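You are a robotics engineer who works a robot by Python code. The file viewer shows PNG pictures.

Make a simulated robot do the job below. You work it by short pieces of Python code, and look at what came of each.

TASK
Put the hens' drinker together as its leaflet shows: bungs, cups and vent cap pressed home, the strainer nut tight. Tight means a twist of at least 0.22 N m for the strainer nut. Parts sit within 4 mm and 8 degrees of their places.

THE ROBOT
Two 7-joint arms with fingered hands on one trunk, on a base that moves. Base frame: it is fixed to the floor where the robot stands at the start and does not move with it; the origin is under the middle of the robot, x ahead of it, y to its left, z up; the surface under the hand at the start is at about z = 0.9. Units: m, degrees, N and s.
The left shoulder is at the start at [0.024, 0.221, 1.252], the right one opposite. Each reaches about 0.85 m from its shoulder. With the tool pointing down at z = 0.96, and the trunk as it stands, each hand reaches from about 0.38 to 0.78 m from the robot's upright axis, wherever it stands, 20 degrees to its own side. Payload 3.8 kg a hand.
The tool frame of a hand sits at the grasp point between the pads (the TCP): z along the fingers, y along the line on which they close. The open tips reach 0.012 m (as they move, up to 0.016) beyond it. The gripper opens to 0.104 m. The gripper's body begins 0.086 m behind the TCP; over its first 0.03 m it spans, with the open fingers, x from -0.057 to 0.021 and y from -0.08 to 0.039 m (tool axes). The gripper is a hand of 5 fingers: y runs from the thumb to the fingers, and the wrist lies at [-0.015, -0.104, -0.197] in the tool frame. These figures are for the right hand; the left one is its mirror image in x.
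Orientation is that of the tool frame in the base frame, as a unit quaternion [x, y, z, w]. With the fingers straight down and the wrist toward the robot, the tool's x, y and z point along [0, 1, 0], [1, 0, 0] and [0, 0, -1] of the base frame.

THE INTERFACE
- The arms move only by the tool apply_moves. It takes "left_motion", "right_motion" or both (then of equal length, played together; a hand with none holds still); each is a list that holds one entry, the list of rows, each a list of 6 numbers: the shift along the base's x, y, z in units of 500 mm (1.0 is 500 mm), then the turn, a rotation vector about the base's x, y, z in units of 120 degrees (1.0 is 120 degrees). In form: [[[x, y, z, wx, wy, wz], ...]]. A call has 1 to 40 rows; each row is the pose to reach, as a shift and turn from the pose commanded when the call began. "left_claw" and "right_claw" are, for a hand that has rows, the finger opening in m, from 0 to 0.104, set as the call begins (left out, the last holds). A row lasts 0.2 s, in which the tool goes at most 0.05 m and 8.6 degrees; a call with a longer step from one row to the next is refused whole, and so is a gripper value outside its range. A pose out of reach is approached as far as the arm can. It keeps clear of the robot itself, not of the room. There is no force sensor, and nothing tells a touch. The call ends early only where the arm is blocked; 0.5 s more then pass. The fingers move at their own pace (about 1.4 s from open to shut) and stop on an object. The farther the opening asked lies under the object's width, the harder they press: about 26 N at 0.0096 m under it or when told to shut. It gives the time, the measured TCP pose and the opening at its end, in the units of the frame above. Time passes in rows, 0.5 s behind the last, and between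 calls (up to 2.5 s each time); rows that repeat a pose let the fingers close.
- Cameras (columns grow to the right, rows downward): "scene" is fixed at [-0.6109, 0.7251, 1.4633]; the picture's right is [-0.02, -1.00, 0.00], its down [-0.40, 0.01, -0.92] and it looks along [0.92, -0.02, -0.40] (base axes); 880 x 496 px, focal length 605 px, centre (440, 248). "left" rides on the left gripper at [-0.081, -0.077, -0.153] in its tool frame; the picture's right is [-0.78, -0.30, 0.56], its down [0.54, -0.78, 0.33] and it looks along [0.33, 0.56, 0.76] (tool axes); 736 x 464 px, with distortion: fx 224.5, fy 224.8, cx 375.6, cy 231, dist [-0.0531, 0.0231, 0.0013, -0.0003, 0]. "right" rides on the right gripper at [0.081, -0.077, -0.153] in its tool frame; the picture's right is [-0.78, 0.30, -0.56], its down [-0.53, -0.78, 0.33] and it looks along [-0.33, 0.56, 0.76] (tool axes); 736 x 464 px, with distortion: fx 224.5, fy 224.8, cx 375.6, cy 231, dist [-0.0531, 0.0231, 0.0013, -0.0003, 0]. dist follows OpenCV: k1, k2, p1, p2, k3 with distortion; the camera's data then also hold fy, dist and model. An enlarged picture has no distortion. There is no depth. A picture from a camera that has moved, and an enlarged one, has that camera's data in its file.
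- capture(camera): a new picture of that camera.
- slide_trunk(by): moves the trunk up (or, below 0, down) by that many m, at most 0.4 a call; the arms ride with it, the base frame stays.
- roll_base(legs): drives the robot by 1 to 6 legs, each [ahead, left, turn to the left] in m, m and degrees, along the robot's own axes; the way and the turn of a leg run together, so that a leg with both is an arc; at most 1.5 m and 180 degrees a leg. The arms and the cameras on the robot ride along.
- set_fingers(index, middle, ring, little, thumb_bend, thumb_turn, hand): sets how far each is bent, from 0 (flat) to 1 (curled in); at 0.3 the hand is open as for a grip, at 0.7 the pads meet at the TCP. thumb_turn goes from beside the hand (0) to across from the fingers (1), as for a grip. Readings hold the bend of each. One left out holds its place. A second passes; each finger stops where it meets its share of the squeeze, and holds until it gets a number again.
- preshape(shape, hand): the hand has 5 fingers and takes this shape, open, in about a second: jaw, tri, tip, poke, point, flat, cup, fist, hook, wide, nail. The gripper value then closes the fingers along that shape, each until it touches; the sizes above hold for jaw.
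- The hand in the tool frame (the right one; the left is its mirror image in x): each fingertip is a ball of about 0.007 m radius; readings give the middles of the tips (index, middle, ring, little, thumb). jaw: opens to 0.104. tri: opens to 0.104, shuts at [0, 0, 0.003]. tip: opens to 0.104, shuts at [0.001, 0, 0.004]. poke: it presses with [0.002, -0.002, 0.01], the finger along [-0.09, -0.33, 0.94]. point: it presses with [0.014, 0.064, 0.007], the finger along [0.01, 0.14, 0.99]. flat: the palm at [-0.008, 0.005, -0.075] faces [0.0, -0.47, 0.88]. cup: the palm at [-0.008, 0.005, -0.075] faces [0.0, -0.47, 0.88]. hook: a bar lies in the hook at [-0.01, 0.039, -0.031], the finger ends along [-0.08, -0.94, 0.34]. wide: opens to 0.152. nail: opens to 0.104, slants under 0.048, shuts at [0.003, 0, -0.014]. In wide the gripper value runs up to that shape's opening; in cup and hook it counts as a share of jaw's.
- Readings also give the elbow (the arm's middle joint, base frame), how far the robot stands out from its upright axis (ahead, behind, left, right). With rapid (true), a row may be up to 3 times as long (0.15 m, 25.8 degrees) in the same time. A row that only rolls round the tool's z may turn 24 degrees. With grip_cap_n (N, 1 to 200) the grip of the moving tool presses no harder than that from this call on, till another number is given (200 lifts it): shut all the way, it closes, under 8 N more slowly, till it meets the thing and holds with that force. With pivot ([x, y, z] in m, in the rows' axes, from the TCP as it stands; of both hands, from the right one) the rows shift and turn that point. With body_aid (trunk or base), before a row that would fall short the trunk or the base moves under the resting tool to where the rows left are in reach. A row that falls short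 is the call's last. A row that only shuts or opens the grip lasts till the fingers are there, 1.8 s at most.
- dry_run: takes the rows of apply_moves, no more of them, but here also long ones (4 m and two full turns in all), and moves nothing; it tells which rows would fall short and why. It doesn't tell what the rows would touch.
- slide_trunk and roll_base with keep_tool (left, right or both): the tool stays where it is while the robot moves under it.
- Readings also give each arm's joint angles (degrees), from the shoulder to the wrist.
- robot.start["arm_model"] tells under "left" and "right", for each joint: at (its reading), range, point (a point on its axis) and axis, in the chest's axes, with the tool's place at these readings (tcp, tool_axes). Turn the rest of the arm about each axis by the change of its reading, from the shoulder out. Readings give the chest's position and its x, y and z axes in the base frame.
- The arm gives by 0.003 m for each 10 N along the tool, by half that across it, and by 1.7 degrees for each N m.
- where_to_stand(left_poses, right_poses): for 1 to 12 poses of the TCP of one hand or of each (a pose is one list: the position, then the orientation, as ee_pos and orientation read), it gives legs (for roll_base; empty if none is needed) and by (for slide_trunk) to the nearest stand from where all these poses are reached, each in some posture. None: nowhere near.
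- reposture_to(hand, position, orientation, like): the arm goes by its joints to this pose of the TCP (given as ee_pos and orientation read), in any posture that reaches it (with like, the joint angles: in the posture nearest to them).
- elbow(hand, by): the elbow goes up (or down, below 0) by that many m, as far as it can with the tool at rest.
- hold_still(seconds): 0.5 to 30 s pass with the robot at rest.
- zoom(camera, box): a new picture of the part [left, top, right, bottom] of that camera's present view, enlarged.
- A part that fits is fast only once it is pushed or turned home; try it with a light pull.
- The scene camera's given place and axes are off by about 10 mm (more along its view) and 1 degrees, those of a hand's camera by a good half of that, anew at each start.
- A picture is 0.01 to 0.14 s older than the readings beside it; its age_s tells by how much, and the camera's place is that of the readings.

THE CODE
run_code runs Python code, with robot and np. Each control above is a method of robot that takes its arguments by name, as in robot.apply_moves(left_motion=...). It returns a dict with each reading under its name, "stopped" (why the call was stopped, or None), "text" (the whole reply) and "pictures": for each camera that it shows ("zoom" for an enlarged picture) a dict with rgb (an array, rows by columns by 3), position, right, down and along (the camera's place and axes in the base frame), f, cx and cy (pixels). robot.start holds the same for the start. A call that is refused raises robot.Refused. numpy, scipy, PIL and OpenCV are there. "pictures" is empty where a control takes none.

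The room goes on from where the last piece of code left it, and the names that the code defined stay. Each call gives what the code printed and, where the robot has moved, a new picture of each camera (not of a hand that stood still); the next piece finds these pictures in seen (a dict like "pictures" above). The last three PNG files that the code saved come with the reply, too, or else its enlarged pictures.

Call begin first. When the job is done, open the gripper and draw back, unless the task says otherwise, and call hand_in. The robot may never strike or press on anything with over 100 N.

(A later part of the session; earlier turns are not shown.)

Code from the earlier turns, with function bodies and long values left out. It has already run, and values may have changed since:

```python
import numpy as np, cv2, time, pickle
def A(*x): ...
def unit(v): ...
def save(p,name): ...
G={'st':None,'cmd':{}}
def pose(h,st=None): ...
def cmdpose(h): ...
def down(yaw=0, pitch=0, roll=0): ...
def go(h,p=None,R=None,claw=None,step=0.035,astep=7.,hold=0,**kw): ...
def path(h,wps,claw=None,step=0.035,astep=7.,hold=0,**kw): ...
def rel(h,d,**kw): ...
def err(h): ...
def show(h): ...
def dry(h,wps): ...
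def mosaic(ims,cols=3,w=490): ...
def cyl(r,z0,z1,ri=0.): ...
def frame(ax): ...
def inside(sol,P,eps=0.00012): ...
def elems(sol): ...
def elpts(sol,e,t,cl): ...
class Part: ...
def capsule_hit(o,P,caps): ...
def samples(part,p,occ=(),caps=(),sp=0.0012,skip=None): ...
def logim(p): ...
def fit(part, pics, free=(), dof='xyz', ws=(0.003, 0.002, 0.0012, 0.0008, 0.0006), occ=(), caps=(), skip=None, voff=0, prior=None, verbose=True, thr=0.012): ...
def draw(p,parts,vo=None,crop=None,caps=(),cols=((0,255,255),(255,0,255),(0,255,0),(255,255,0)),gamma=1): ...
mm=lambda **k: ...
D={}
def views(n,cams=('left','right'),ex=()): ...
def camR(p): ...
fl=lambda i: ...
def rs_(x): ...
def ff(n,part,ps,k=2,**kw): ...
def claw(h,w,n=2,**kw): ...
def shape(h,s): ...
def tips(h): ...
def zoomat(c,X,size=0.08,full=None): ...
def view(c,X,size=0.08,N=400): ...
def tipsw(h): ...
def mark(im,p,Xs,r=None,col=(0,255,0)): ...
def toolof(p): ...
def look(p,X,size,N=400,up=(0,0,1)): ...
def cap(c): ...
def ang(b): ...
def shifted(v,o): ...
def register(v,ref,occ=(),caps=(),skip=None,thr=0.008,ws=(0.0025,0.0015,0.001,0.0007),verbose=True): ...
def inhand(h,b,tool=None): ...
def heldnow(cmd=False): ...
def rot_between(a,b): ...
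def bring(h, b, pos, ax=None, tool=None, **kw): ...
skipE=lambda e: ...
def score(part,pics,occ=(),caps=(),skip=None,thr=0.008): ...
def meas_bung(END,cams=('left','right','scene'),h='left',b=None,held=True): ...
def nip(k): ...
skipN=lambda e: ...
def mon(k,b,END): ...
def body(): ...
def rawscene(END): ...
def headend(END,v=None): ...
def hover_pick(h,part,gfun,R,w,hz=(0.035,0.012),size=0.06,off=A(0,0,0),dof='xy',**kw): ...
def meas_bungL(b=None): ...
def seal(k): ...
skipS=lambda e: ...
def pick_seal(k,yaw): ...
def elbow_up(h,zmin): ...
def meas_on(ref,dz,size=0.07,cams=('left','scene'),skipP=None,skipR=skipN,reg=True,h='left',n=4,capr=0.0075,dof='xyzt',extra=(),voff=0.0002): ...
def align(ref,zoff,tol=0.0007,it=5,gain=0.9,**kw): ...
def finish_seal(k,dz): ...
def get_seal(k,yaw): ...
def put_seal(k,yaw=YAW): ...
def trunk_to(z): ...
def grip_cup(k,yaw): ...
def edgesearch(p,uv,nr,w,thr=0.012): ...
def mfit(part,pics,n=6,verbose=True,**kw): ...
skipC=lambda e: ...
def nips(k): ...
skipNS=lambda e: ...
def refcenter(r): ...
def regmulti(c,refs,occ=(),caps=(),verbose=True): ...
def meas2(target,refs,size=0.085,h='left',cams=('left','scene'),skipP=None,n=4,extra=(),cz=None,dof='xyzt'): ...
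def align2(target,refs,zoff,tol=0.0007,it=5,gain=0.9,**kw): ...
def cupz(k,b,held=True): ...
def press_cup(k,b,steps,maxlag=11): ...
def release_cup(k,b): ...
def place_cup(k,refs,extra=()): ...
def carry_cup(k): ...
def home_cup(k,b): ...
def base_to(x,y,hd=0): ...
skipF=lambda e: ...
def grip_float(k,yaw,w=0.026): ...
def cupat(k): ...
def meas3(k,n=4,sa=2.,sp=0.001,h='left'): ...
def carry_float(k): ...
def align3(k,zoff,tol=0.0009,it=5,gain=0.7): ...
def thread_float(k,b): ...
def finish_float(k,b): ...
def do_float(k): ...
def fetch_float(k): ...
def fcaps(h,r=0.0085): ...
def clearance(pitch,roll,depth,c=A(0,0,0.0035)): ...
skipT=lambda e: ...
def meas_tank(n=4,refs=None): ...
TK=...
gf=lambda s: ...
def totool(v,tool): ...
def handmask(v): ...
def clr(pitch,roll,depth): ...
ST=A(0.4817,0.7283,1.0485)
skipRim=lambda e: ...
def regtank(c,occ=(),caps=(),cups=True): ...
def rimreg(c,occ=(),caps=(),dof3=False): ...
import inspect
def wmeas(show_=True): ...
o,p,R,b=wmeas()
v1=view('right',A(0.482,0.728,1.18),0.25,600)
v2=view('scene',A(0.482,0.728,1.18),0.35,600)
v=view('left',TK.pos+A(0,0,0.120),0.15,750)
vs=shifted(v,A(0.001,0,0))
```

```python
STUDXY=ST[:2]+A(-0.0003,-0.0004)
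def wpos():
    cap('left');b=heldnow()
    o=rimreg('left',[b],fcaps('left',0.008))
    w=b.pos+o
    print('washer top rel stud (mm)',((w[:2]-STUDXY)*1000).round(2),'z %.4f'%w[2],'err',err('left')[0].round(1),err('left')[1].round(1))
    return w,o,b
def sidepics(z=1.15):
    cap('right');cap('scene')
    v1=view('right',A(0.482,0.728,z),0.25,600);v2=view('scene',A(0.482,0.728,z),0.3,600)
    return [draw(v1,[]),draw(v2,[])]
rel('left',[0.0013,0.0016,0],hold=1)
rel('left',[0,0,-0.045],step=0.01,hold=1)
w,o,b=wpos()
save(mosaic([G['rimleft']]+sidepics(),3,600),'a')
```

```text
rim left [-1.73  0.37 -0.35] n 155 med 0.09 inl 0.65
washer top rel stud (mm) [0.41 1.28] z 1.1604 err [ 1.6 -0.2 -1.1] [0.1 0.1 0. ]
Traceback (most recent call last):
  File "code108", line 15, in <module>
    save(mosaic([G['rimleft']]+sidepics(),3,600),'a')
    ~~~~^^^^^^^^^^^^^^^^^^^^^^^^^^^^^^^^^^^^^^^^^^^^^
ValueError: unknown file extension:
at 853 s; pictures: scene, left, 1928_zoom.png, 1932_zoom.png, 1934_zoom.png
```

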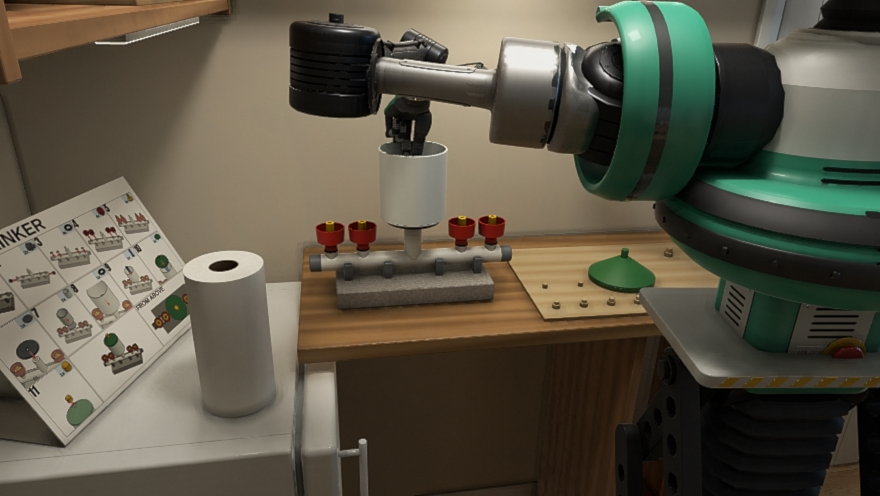

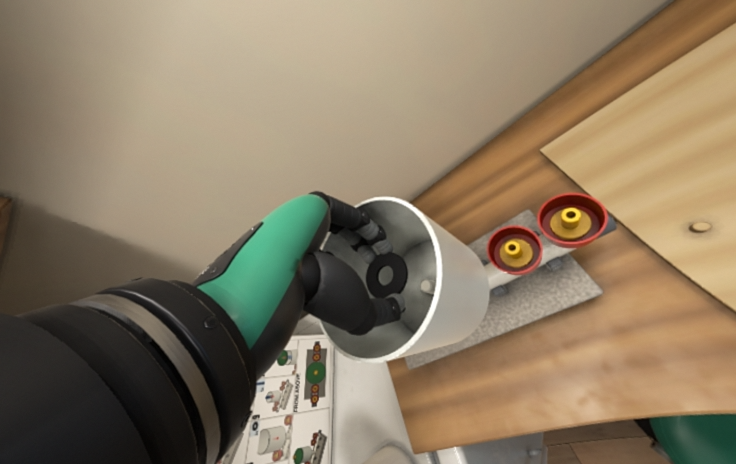

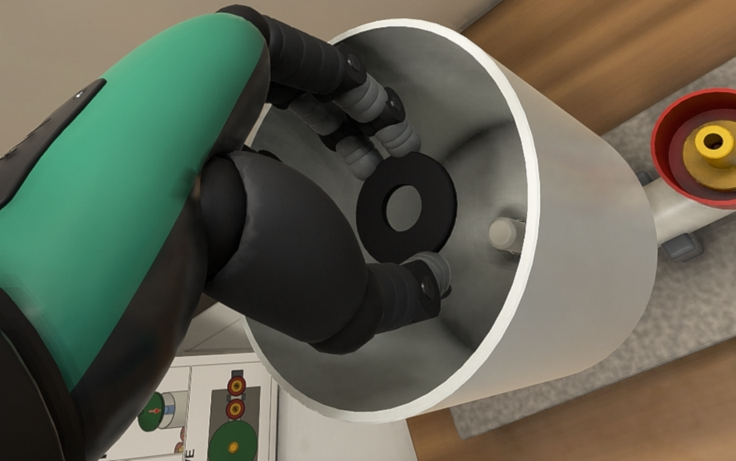

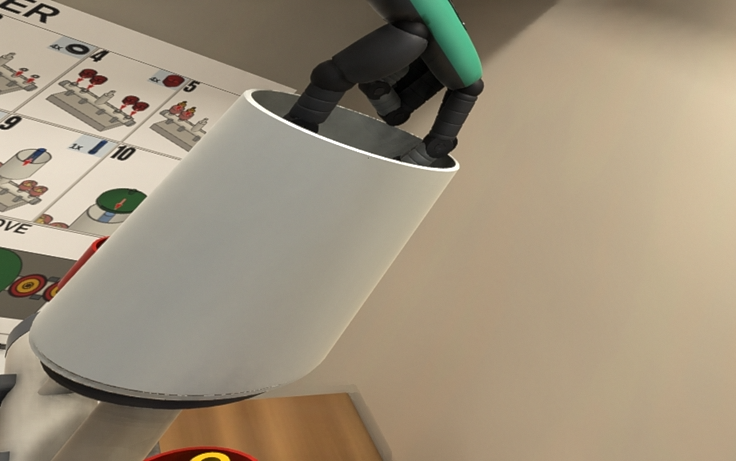

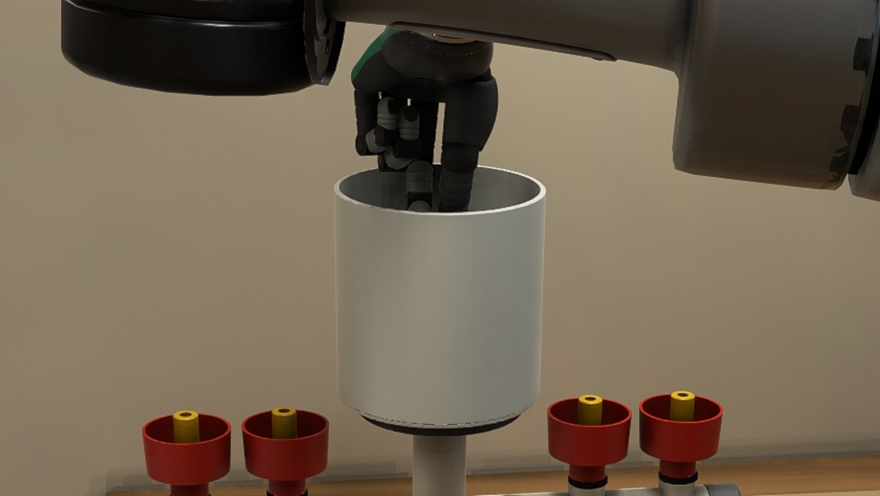

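```python
rel('left',[-0.0003,-0.001,-0.03],step=0.006,hold=1)
w,o,b=wpos()
save(mosaic([G['rimleft']]+sidepics(),3,600),'a.png')
```

```text
rim left [-0.41  0.95  0.4 ] n 156 med 0.14 inl 0.63
washer top rel stud (mm) [ 1.53 -0.34] z 1.1323 err [ 1.7 -1.4 -0. ] [0. 0. 0.]
at 855 s; pictures: scene, left, a.png
```

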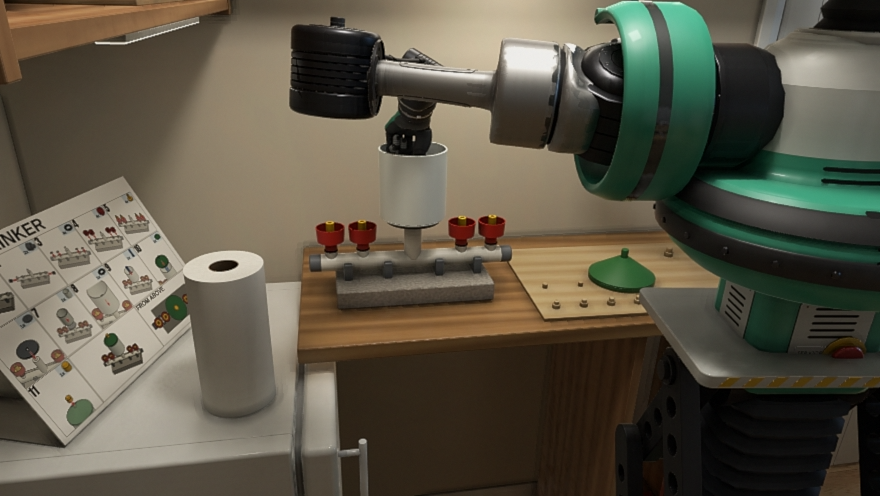

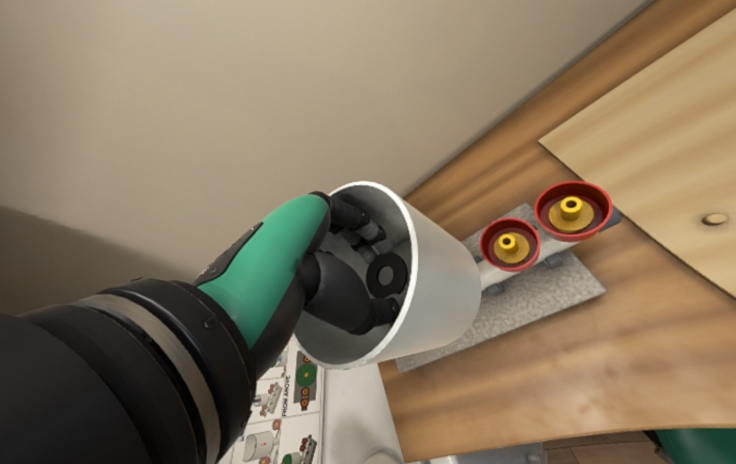

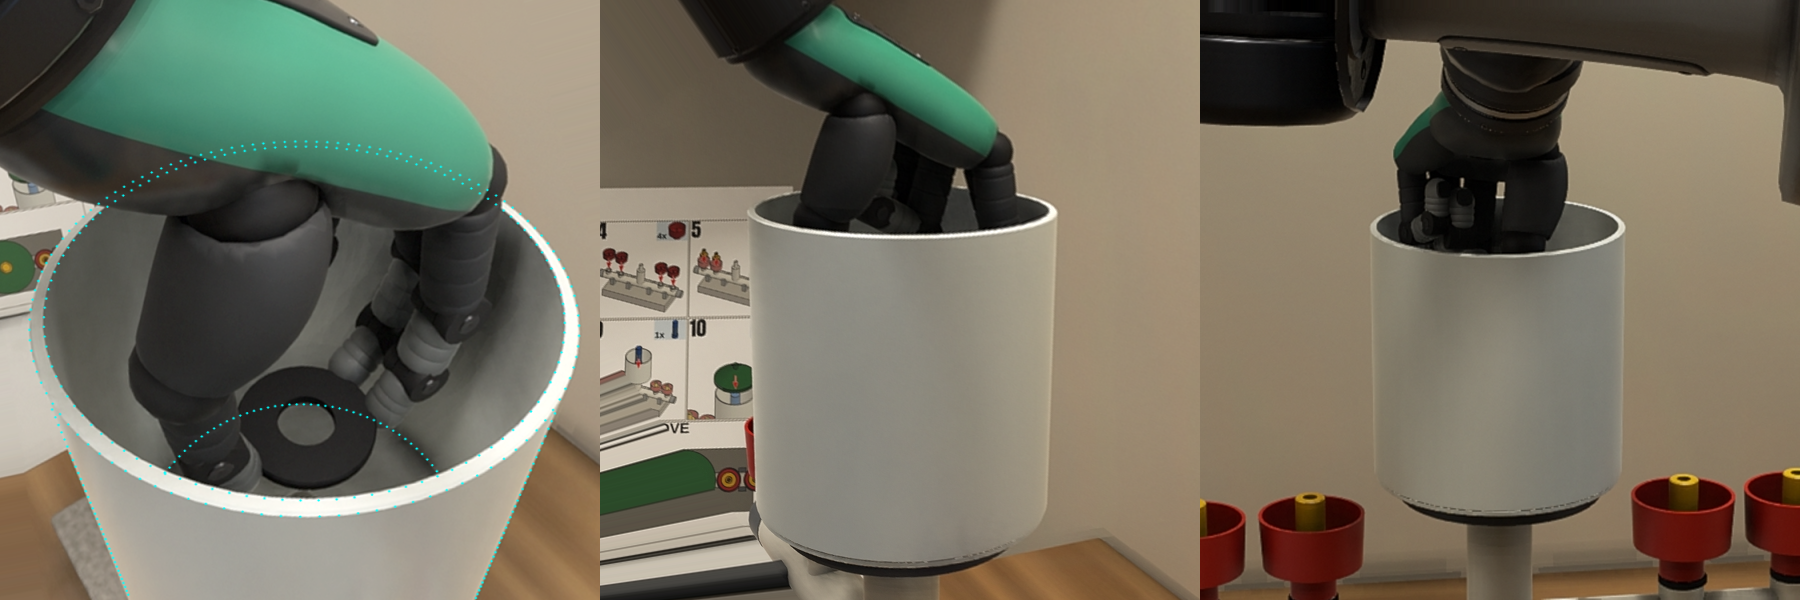

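```python
def tankmove():
    out=[]
    for c in ('scene','right'):
        cap(c)
        out.append(rimreg(c,[],fcaps('left',0.009)))
    return out
T0=tankmove()
rel('left',[-0.0011,0.0003,-0.025],step=0.005,hold=1)
w,o,b=wpos();T1=tankmove()
save(mosaic([G['rimleft']]+sidepics(),3,600),'a.png')
```

```text
rim scene [ 0.25 -0.02  0.54] n 240 med 0.10 inl 0.73
  rim right [-1.4   0.05  0.47] n 179 med 0.09 inl 0.75
  rim left [-1.04 -0.17  0.91] n 165 med 0.16 inl 0.56
washer top rel stud (mm) [-0.09  1.04] z 1.1077 err [ 1.8  0.8 -0.1] [0.1 0.1 0. ]
  rim scene [0.09 0.01 0.48] n 247 med 0.08 inl 0.78
  rim right [-1.25 -0.23  0.62] n 229 med 0.14 inl 0.64
at 856 s; pictures: scene, left, a.png
```

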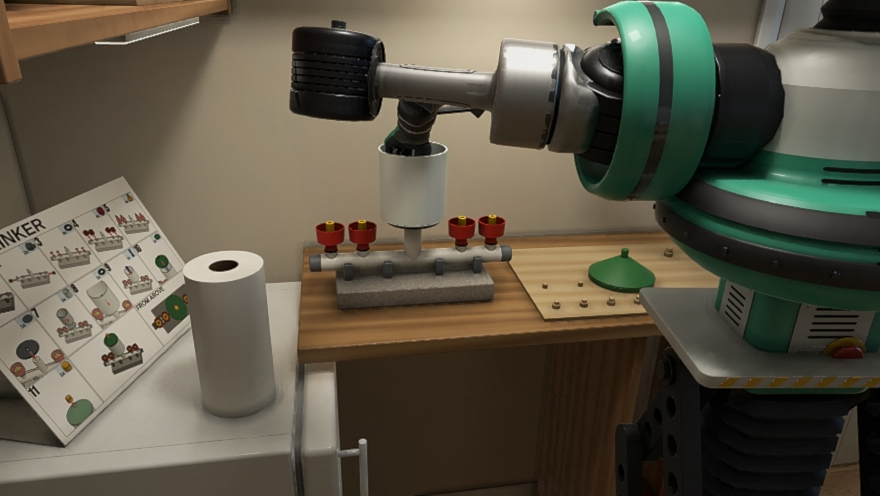

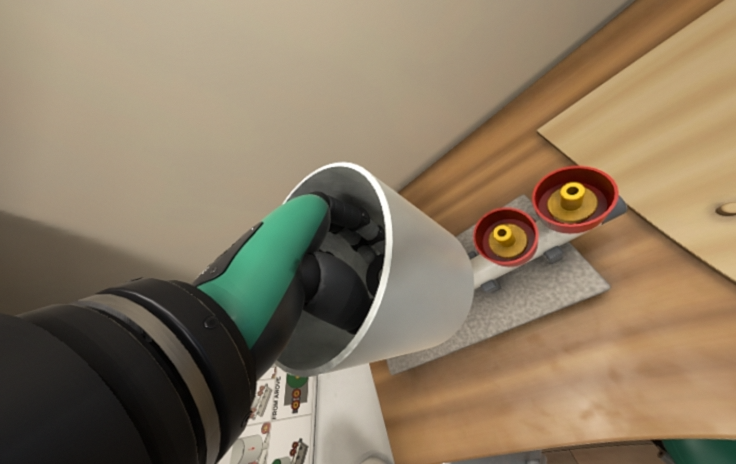

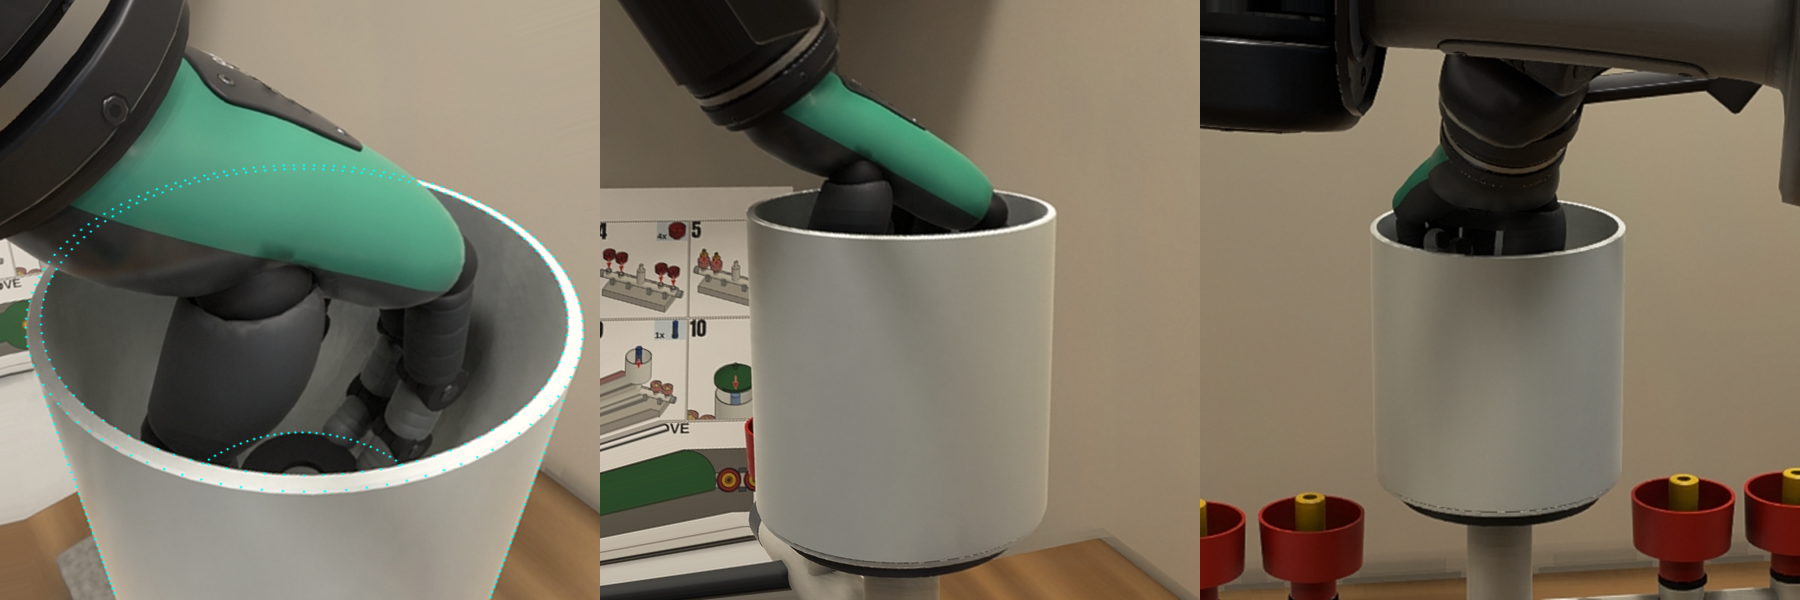

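```python
rel('left',[0.0,-0.0008,-0.018],step=0.004,hold=1)
w,o,b=wpos();T1=tankmove()
save(mosaic([G['rimleft']]+sidepics(),3,600),'a.png')
```

```text
rim left [-0.81  0.52  0.08] n 187 med 0.12 inl 0.68
washer top rel stud (mm) [-0.77  1.43] z 1.0892 err [0.9 1.3 0.2] [0.1 0.1 0. ]
  rim scene [0.07 0.03 0.51] n 273 med 0.08 inl 0.74
  rim right [-1.16 -0.36  0.55] n 239 med 0.16 inl 0.56
at 858 s; pictures: scene, left, a.png
```

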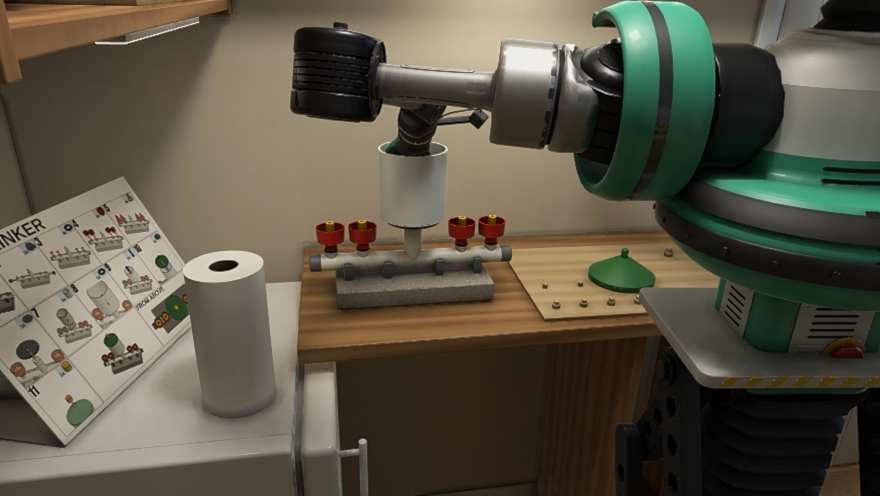

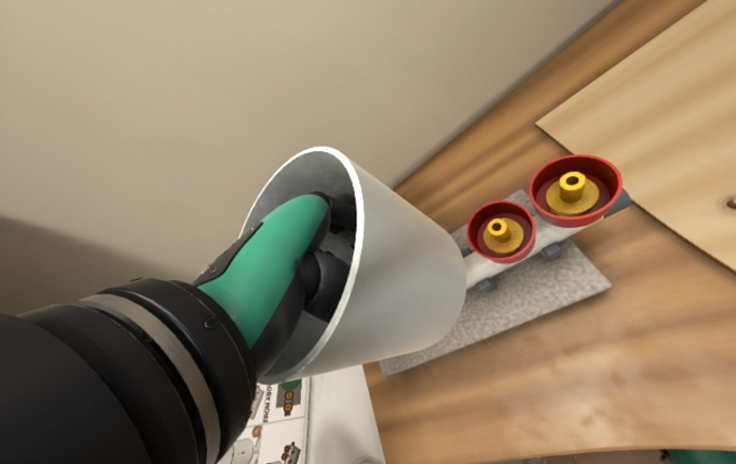

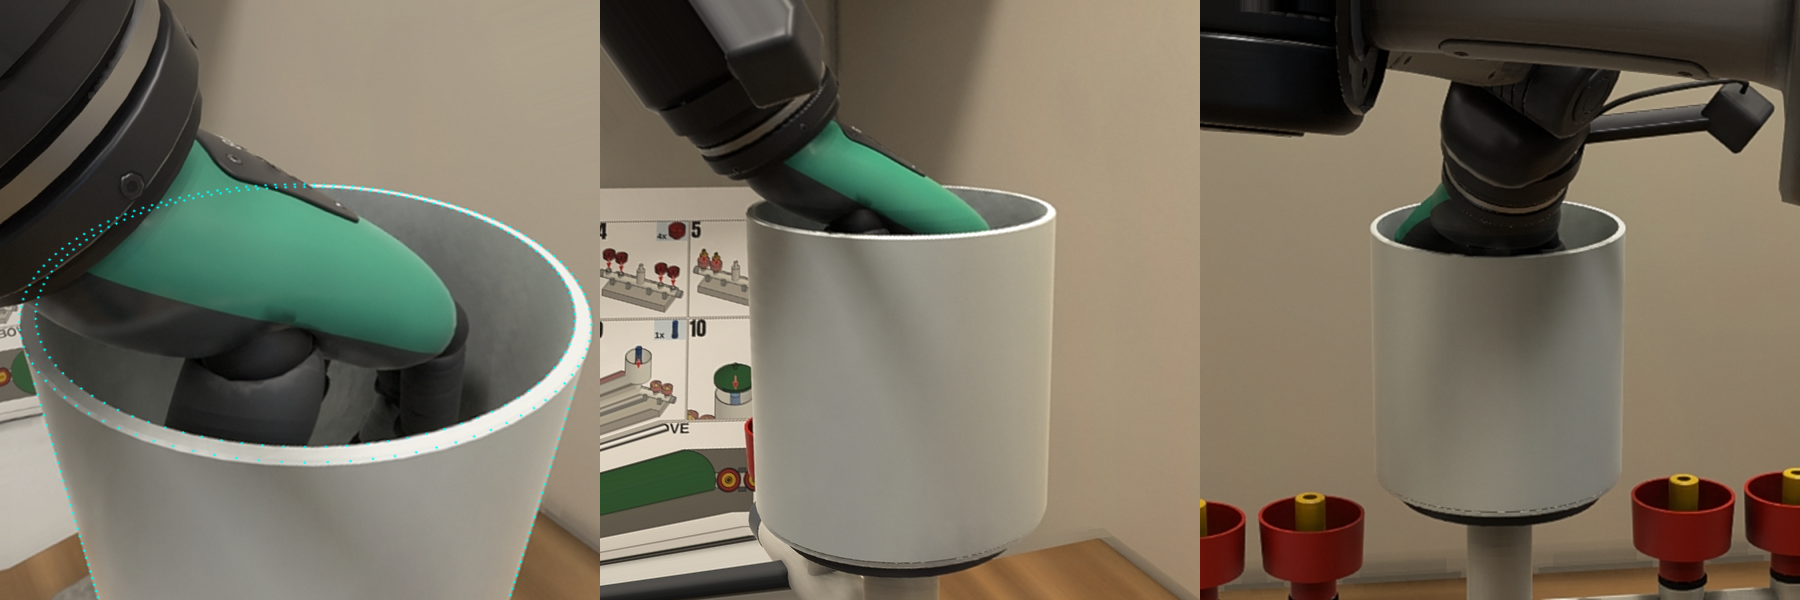

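```python
for i in range(4):
    d=STUDXY-w[:2]
    if np.hypot(*d)<0.0005: break
    rel('left',[d[0]*0.8,d[1]*0.8,np.clip(1.088-w[2],-0.001,0.001)],step=0.002,hold=1)
    w,o,b=wpos()
T1=tankmove()
```

```text
rim left [-1.12  0.38 -0.3 ] n 178 med 0.09 inl 0.70
washer top rel stud (mm) [-0.58 -1.71] z 1.0886 err [ 0.8 -0.6  1. ] [0.1 0.1 0. ]
  rim left [-0.4  -0.58 -0.2 ] n 173 med 0.11 inl 0.73
washer top rel stud (mm) [ 0.14 -0.57] z 1.0874 err [0.4 0.2 0.3] [0. 0. 0.]
  rim left [-0.95 -0.44 -0.5 ] n 190 med 0.14 inl 0.58
washer top rel stud (mm) [-0.41 -0.23] z 1.0876 err [ 0.5 -0.1  0.2] [0.1 0.1 0. ]
  rim scene [0.06 0.02 0.51] n 266 med 0.09 inl 0.72
  rim right [-1.33 -0.27  0.63] n 241 med 0.14 inl 0.60
at 860 s; pictures: scene, 1998_zoom.png, 2001_zoom.png, 2004_zoom.png
```

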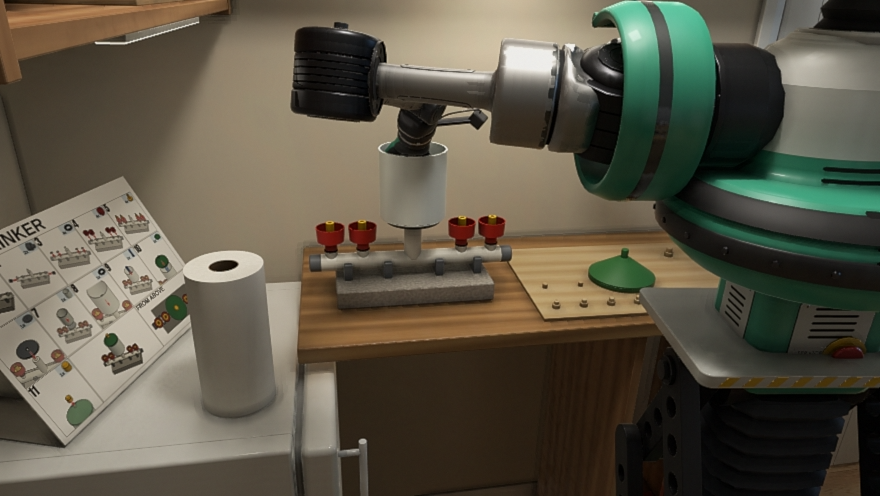

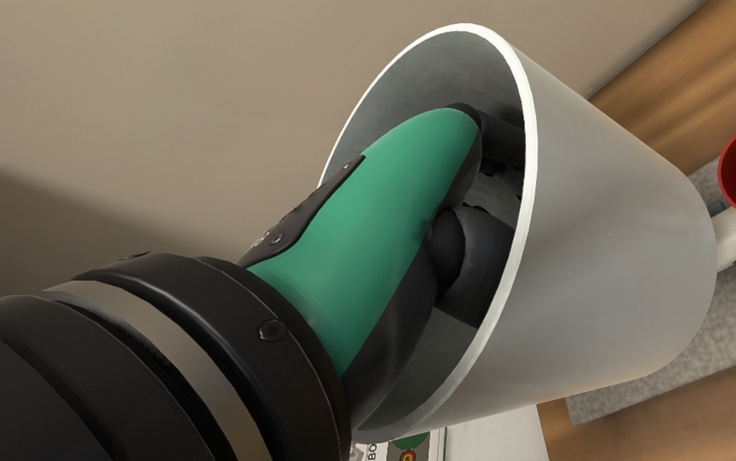

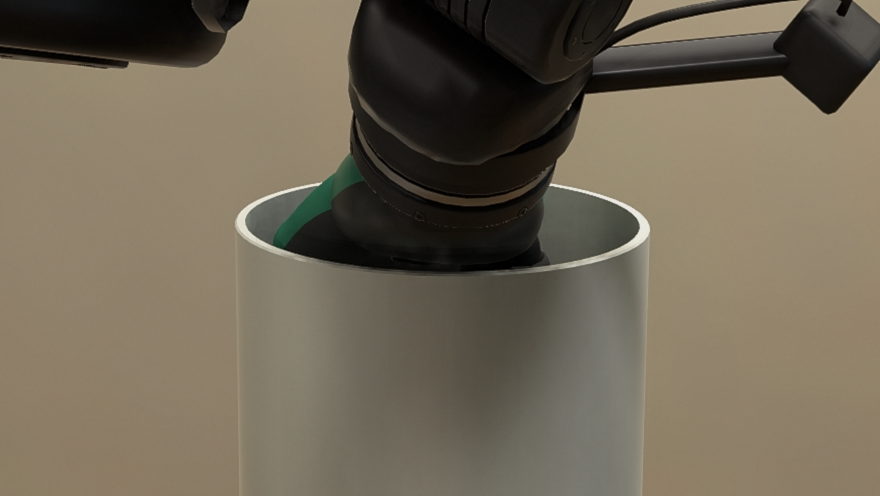

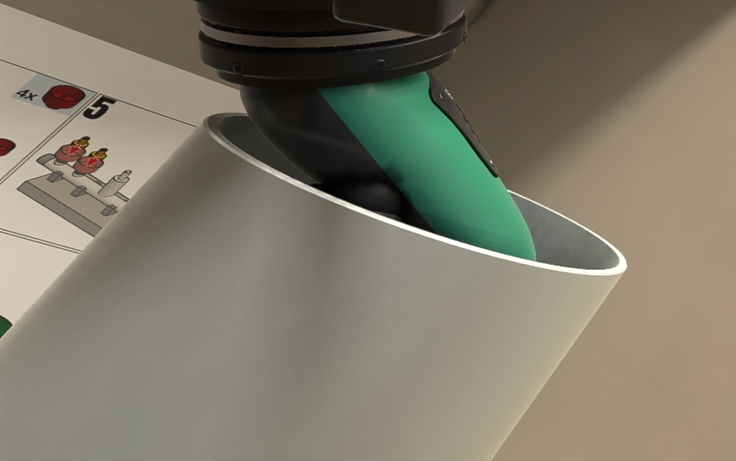

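```python
print(tips('left')[[0,1,4]].ravel()*1000)
for i in range(2):
    d=STUDXY-w[:2]
    rel('left',[d[0]*0.5,d[1]*0.5,-0.003],step=0.0015,hold=1)
    w,o,b=wpos();print(tips('left')[[0,1,4]].ravel()*1000)
    T1=tankmove()
save(mosaic([G['rimleft']]+sidepics(),3,600),'a.png')
```

```text
[ -8.5  22.    3.9   9.1  23.3   3.9   0.1 -26.9   3. ]
  rim left [-0.65 -0.32  0.75] n 192 med 0.16 inl 0.54
washer top rel stud (mm) [0.89 0.79] z 1.0855 err [ 1.3  0.7 -0.1] [0.1 0.1 0. ]
[ -8.5  22.    3.9   9.1  23.3   3.9   0.1 -26.9   3. ]
  rim scene [0.   0.02 0.46] n 272 med 0.09 inl 0.74
  rim right [-1.52 -0.29  0.57] n 258 med 0.16 inl 0.58
  rim left [-0.92  0.41  0.52] n 173 med 0.09 inl 0.72
washer top rel stud (mm) [-0.48  2.22] z 1.0816 err [ 0.6  1.8 -0.8] [0.1 0.1 0. ]
[ -8.5  22.    3.9   9.1  23.3   3.9   0.1 -26.9   3. ]
  rim scene [-0.02  0.02  0.47] n 278 med 0.10 inl 0.66
  rim right [-1.45 -0.01  0.65] n 225 med 0.13 inl 0.74
at 862 s; pictures: scene, left, a.png
```

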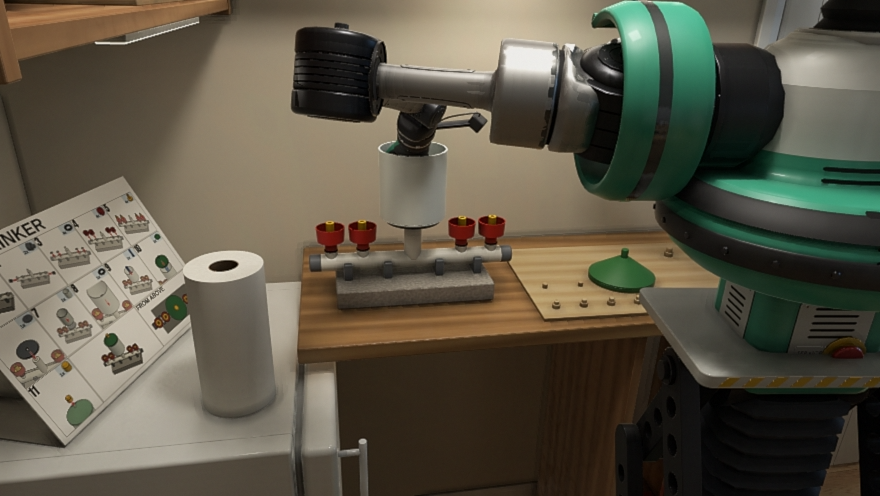

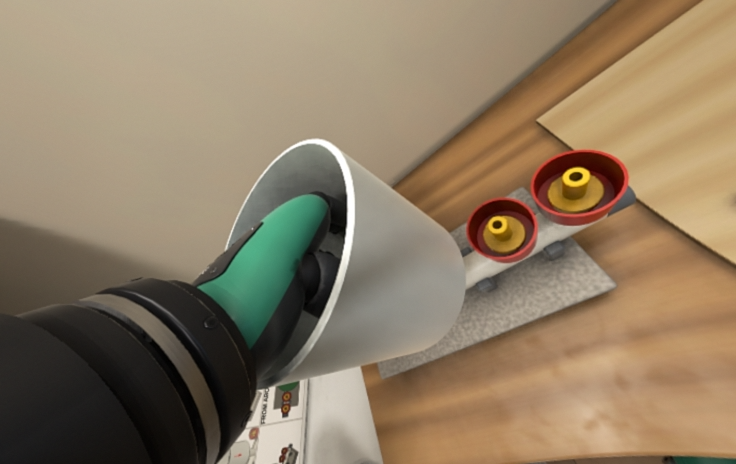

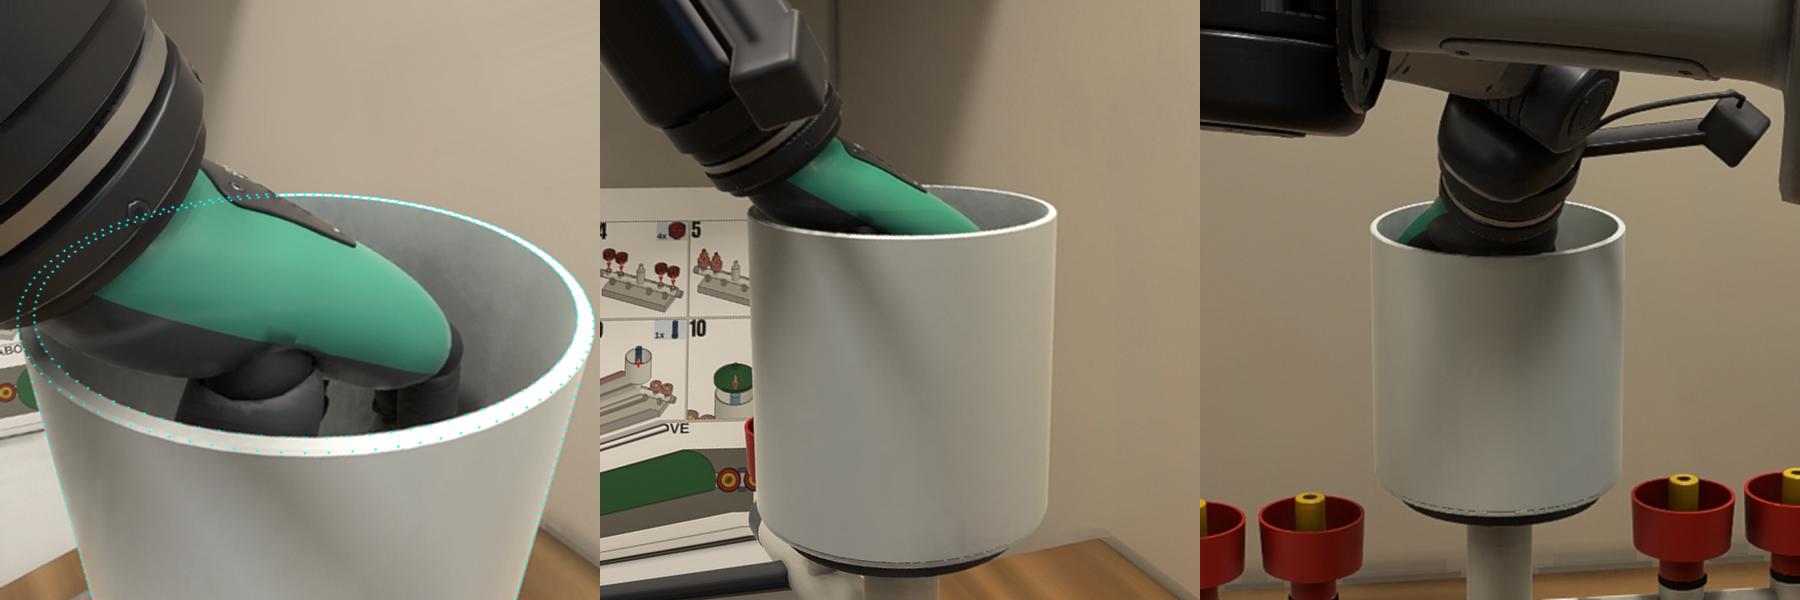

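```python
from scipy.spatial.transform import Rotation as Rot
W0=A(0.4817,0.728,1.082)
camoff=A(0.081,-0.077,-0.153);al=unit(A(-0.33,0.56,0.76));rt=unit(A(-0.78,0.30,-0.56));dn=unit(A(-0.53,-0.78,0.33))
sh=A(0.024,0.304-0.221,1.39)
print({k:G['st'][k] for k in G['st'] if 'elbow' in k or 'chest' in k})
pl,Rl=pose('left');print('left cam',pl+Rl.apply([-0.081,-0.077,-0.153]),'wrist',pl+Rl.apply([0.015,-0.104,-0.197]))
res=[]
for dist in (0.32,0.38):
  C=W0+dist*A(np.sin(np.radians(24.5))*0.2,-np.sin(np.radians(24.5))*0.98,np.cos(np.radians(24.5)))
  for yaw in range(0,100,10):
    for pitch in range(20,90,10):
      for roll in range(-40,50,20):
        R=down(yaw,pitch,roll);p=C-R.apply(camoff);los=R.inv().apply(unit(W0-C))
        if los@al<0.3: continue
        u,v=224.5*(los@rt)/(los@al),224.8*(los@dn)/(los@al)
        if abs(u)>280 or abs(v)>180: continue
        wr=p+R.apply([-0.015,-0.104,-0.197])
        # line of sight clear of own hand
        pts=np.array([camoff+los*t for t in np.linspace(0.03,0.25,12)])
        blocked=np.any((pts[:,0]<0.035)&(pts[:,0]>-0.07)&(pts[:,1]>-0.12)&(pts[:,1]<0.08)&(pts[:,2]<0.02))
        if blocked: continue
        res.append((np.linalg.norm(wr-sh),dist,yaw,pitch,roll,p.round(3),wr.round(3),round(u),round(v)))
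res.sort(key=lambda r:r[0])
print(len(res))
for r in res[:25]: print(r)
```

```text
{'left_elbow': [0.0781, 0.8075, 1.3658], 'right_elbow': [0.1996, -0.0535, 1.175], 'chest position': [-0.0315, 0.3033, 1.3542], 'chest axes': [[1.0, 0.0039, -0.0039], [-0.0039, 1.0, -0.0001], [0.0039, 0.0001, 1.0]]}
left cam [0.424  0.628  1.2319] wrist [0.3847 0.7158 1.2832]
34
(np.float64(0.6460819780576762), 0.38, 30, 20, 20, array([0.639, 0.618, 1.293]), array([0.541, 0.468, 1.427]), -235, 159)
(np.float64(0.6562551755872535), 0.32, 30, 20, 20, array([0.634, 0.643, 1.238]), array([0.536, 0.493, 1.372]), -235, 159)
(np.float64(0.6642720970668954), 0.38, 40, 20, 20, array([0.629, 0.64 , 1.293]), array([0.559, 0.475, 1.427]), -203, 137)
(np.float64(0.6742736125479455), 0.32, 40, 20, 20, array([0.624, 0.664, 1.238]), array([0.554, 0.499, 1.372]), -203, 137)
(np.float64(0.6831334661716447), 0.38, 50, 20, 20, array([0.616, 0.659, 1.293]), array([0.576, 0.484, 1.427]), -174, 122)
(np.float64(0.6898239770858868), 0.38, 60, 20, 0, array([0.646, 0.641, 1.31 ]), array([0.576, 0.491, 1.46 ]), -269, 67)
(np.float64(0.6930784227052016), 0.32, 50, 20, 20, array([0.611, 0.683, 1.238]), array([0.571, 0.509, 1.372]), -174, 122)
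(np.float64(0.6972844609899473), 0.32, 60, 20, 0, array([0.641, 0.665, 1.256]), array([0.571, 0.515, 1.405]), -269, 67)
(np.float64(0.7020623009751087), 0.38, 60, 20, 20, array([0.599, 0.675, 1.293]), array([0.59 , 0.496, 1.427]), -148, 111)
(np.float64(0.7024131768890504), 0.38, 60, 30, 20, array([0.61 , 0.694, 1.318]), array([0.591, 0.497, 1.422]), -187, 171)
(np.float64(0.7078015623844723), 0.38, 70, 20, 0, array([0.632, 0.663, 1.31 ]), array([0.59 , 0.503, 1.46 ]), -232, 63)
(np.float64(0.7120589663294061), 0.32, 60, 20, 20, array([0.594, 0.7  , 1.238]), array([0.585, 0.521, 1.372]), -148, 111)
(np.float64(0.7127966145849534), 0.32, 60, 30, 20, array([0.605, 0.718, 1.263]), array([0.586, 0.521, 1.367]), -187, 171)
(np.float64(0.7153964041380287), 0.32, 70, 20, 0, array([0.627, 0.687, 1.256]), array([0.585, 0.527, 1.405]), -232, 63)
(np.float64(0.7205006306312322), 0.38, 70, 20, 20, array([0.58 , 0.689, 1.293]), array([0.602, 0.511, 1.427]), -124, 106)
(np.float64(0.7208057577572223), 0.38, 70, 30, 20, array([0.588, 0.709, 1.318]), array([0.603, 0.512, 1.422]), -157, 162)
(np.float64(0.7209329621916003), 0.38, 80, 30, 0, array([0.618, 0.701, 1.334]), array([0.6  , 0.512, 1.452]), -250, 121)
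(np.float64(0.7252235787791163), 0.38, 80, 20, 0, array([0.615, 0.682, 1.31 ]), array([0.601, 0.517, 1.46 ]), -201, 63)
(np.float64(0.729199401882497), 0.32, 80, 30, 0, array([0.613, 0.725, 1.279]), array([0.595, 0.537, 1.398]), -250, 121)
(np.float64(0.7306472174764871), 0.32, 70, 20, 20, array([0.575, 0.713, 1.238]), array([0.597, 0.535, 1.372]), -124, 106)
(np.float64(0.73133214817949), 0.32, 70, 30, 20, array([0.583, 0.733, 1.263]), array([0.598, 0.536, 1.367]), -157, 162)
(np.float64(0.7330393583383538), 0.32, 80, 20, 0, array([0.61 , 0.707, 1.256]), array([0.596, 0.541, 1.405]), -201, 63)
(np.float64(0.7379439725294263), 0.38, 90, 30, 0, array([0.594, 0.717, 1.334]), array([0.609, 0.528, 1.452]), -217, 122)
(np.float64(0.7379453975654476), 0.38, 80, 20, 20, array([0.559, 0.698, 1.293]), array([0.612, 0.527, 1.427]), -102, 104)
(np.float64(0.7381907475937467), 0.38, 80, 30, 20, array([0.563, 0.72 , 1.318]), array([0.612, 0.528, 1.422]), -131, 158)
at 862 s; pictures: none, as the robot has not moved
```

```python
res=[]
for dist in (0.38,0.44):
 for az in (-90,-100,-80):
  C=W0+dist*A(np.sin(np.radians(24.5))*np.cos(np.radians(az)),np.sin(np.radians(24.5))*np.sin(np.radians(az)),np.cos(np.radians(24.5)))
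  for yaw in range(-20,70,10):
    for pitch in range(-10,40,10):
      for roll in range(-40,50,10):
        R=down(yaw,pitch,roll);p=C-R.apply(camoff);los=R.inv().apply(unit(W0-C))
        if los@al<0.3: continue
        u,v=224.5*(los@rt)/(los@al),224.8*(los@dn)/(los@al)
        if abs(u)>290 or abs(v)>185: continue
        wr=p+R.apply([-0.015,-0.104,-0.197])
        pts=np.array([camoff+los*t for t in np.linspace(0.03,0.25,12)])
        blocked=np.any((pts[:,0]<0.035)&(pts[:,0]>-0.07)&(pts[:,1]>-0.12)&(pts[:,1]<0.08)&(pts[:,2]<0.02))
        if blocked: continue
        res.append((round(np.linalg.norm(wr-sh),3),dist,az,yaw,pitch,roll,p.round(3),wr.round(3),round(u),round(v)))
res.sort(key=lambda r:r[0])
for r in res[:14]: print(r)
pr,Rr=pose('right');print('now',pr,np.linalg.norm(pr+Rr.apply([-0.015,-0.104,-0.197])-sh))
for r in res[:60:12]:
    print(r);print(dry('right',[(r[6],down(*r[3:6]))]))
```

```text
(np.float64(0.53), 0.44, -100, -20, -10, 30, array([0.495, 0.539, 1.299]), array([0.387, 0.459, 1.477]), -120, 84)
(np.float64(0.53), 0.44, -100, -20, 0, 30, array([0.525, 0.528, 1.309]), array([0.389, 0.459, 1.472]), -149, 132)
(np.float64(0.532), 0.44, -100, -20, 10, 20, array([0.541, 0.49 , 1.327]), array([0.388, 0.459, 1.486]), -259, 176)
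(np.float64(0.533), 0.44, -100, -20, 0, 20, array([0.514, 0.5  , 1.311]), array([0.389, 0.459, 1.491]), -205, 113)
(np.float64(0.533), 0.44, -100, -10, -10, 40, array([0.502, 0.576, 1.302]), array([0.401, 0.453, 1.459]), -71, 82)
(np.float64(0.535), 0.44, -100, -20, -10, 20, array([0.485, 0.51 , 1.3  ]), array([0.39 , 0.458, 1.495]), -168, 64)
(np.float64(0.535), 0.44, -100, -10, -10, 30, array([0.496, 0.547, 1.299]), array([0.404, 0.45 , 1.477]), -112, 65)
(np.float64(0.535), 0.44, -100, -10, 0, 30, array([0.527, 0.541, 1.309]), array([0.405, 0.449, 1.472]), -137, 108)
(np.float64(0.535), 0.44, -100, -10, 0, 40, array([0.532, 0.571, 1.313]), array([0.406, 0.453, 1.454]), -90, 126)
(np.float64(0.536), 0.44, -100, -10, 10, 30, array([0.555, 0.536, 1.325]), array([0.407, 0.449, 1.468]), -171, 162)
(np.float64(0.537), 0.44, -100, -10, 10, 20, array([0.55 , 0.507, 1.327]), array([0.404, 0.45 , 1.486]), -234, 144)
(np.float64(0.538), 0.44, -100, -10, 0, 20, array([0.522, 0.512, 1.311]), array([0.405, 0.449, 1.491]), -189, 88)
(np.float64(0.538), 0.44, -100, -10, 10, 40, array([0.56 , 0.566, 1.329]), array([0.411, 0.452, 1.45 ]), -117, 179)
(np.float64(0.54), 0.44, -100, -20, 0, 10, array([0.504, 0.472, 1.318]), array([0.39 , 0.462, 1.509]), -274, 90)
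now [0.5024 0.3776 1.31  ] 0.4348226086167312
(np.float64(0.53), 0.44, -100, -20, -10, 30, array([0.495, 0.539, 1.299]), array([0.387, 0.459, 1.477]), -120, 84)
every row is in reach
right fingertips at the last pose, as now bent (base frame): [[0.551, 0.525, 1.29], [0.545, 0.512, 1.28], [0.54, 0.496, 1.275], [0.531, 0.475, 1.285], [0.44, 0.559, 1.308]]
(np.float64(0.538), 0.44, -100, -10, 10, 40, array([0.56 , 0.566, 1.329]), array([0.411, 0.452, 1.45 ]), -117, 179)
every row is in reach
right fingertips at the last pose, as now bent (base frame): [[0.617, 0.562, 1.341], [0.618, 0.549, 1.33], [0.617, 0.533, 1.322], [0.61, 0.511, 1.326], [0.503, 0.576, 1.318]]
(np.float64(0.545), 0.44, -100, 0, 10, 20, array([0.556, 0.525, 1.327]), array([0.422, 0.443, 1.486]), -209, 118)
every row is in reach
right fingertips at the last pose, as now bent (base frame): [[0.613, 0.531, 1.337], [0.615, 0.515, 1.33], [0.617, 0.498, 1.328], [0.611, 0.477, 1.34], [0.498, 0.525, 1.315]]
(np.float64(0.55), 0.44, -90, -20, 0, 30, array([0.556, 0.525, 1.309]), array([0.42 , 0.456, 1.472]), -158, 158)
every row is in reach
right fingertips at the last pose, as now bent (base frame): [[0.613, 0.511, 1.31], [0.609, 0.497, 1.3], [0.604, 0.481, 1.295], [0.593, 0.461, 1.304], [0.501, 0.545, 1.308]]
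(np.float64(0.555), 0.38, -100, -10, 10, 40, array([0.564, 0.59 , 1.274]), array([0.415, 0.476, 1.396]), -117, 179)
every row is in reach
right fingertips at the last pose, as now bent (base frame): [[0.621, 0.586, 1.286], [0.622, 0.573, 1.275], [0.621, 0.557, 1.267], [0.614, 0.535, 1.271], [0.507, 0.6, 1.263]]
at 862 s; pictures: scene
```

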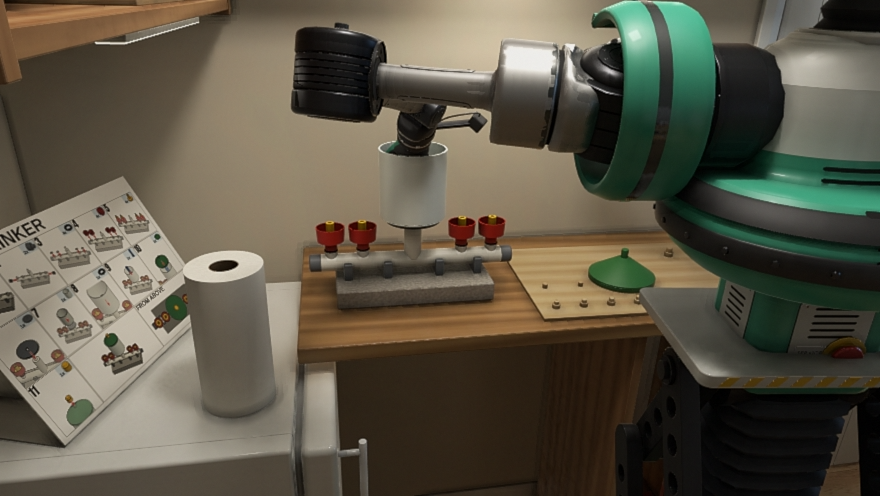

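```python
def obspose(dist,az,yaw,pitch,roll,el=24.5,W=None):
    W=W0 if W is None else W
    C=W+dist*A(np.sin(np.radians(el))*np.cos(np.radians(az)),np.sin(np.radians(el))*np.sin(np.radians(az)),np.cos(np.radians(el)))
    R=down(yaw,pitch,roll);return C-R.apply(camoff),R
pO,RO=obspose(0.38,-85,10,5,20);print(pO)
mid=(A(0.53,0.42,1.30),down(20,15,15))
print(dry('right',[mid,(pO,RO)]))
path('right',[mid],step=0.015,astep=4)
show('right');print('left err',err('left'),G['st']['chest position'],G['st']['right_elbow'])
path('right',[(pO,RO)],step=0.012,astep=3,hold=1)
show('right');print('left err',err('left'),G['st']['chest position'],G['st']['right_elbow'])
cap('right');v=view('right',W0,0.08,600);v2=view('right',W0,0.25,600)
save(mosaic([draw(v,[],gamma=0.6),draw(v2,[])],2,600),'a.png')
```

```text
[0.5898 0.5635 1.2637]
every row is in reach
right fingertips at the last pose, as now bent (base frame): [[0.645, 0.579, 1.268], [0.65, 0.564, 1.262], [0.654, 0.547, 1.26], [0.653, 0.526, 1.272], [0.532, 0.553, 1.257]]
right pos [0.5291 0.4209 1.2997] err mm [-0.9  0.9 -0.3] deg [-0.1  0.4  0. ] w 0.1037 elb [0.2903, 0.0067, 1.3899] q [97.6, 20.9, -81.7, 92.7, 61.8, -59.1, 63.4]
left err (array([ 0.7058,  2.0917, -0.9334]), array([0., 0., 0.])) [-0.03, 0.3041, 1.3505] [0.2903, 0.0067, 1.3899]
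right pos [0.5887 0.5613 1.2633] err mm [-1.1 -2.2 -0.4] deg [0.  0.1 0. ] w 0.1037 elb [0.2681, 0.2146, 1.3901] q [98.2, -21.0, -84.8, 31.9, 73.6, -55.2, 54.2]
left err (array([ 1.5058,  0.4917, -0.6334]), array([0.0748, 0.0867, 0.0018])) [-0.0299, 0.3037, 1.3503] [0.2681, 0.2146, 1.3901]
at 869 s; pictures: scene, right, a.png
```

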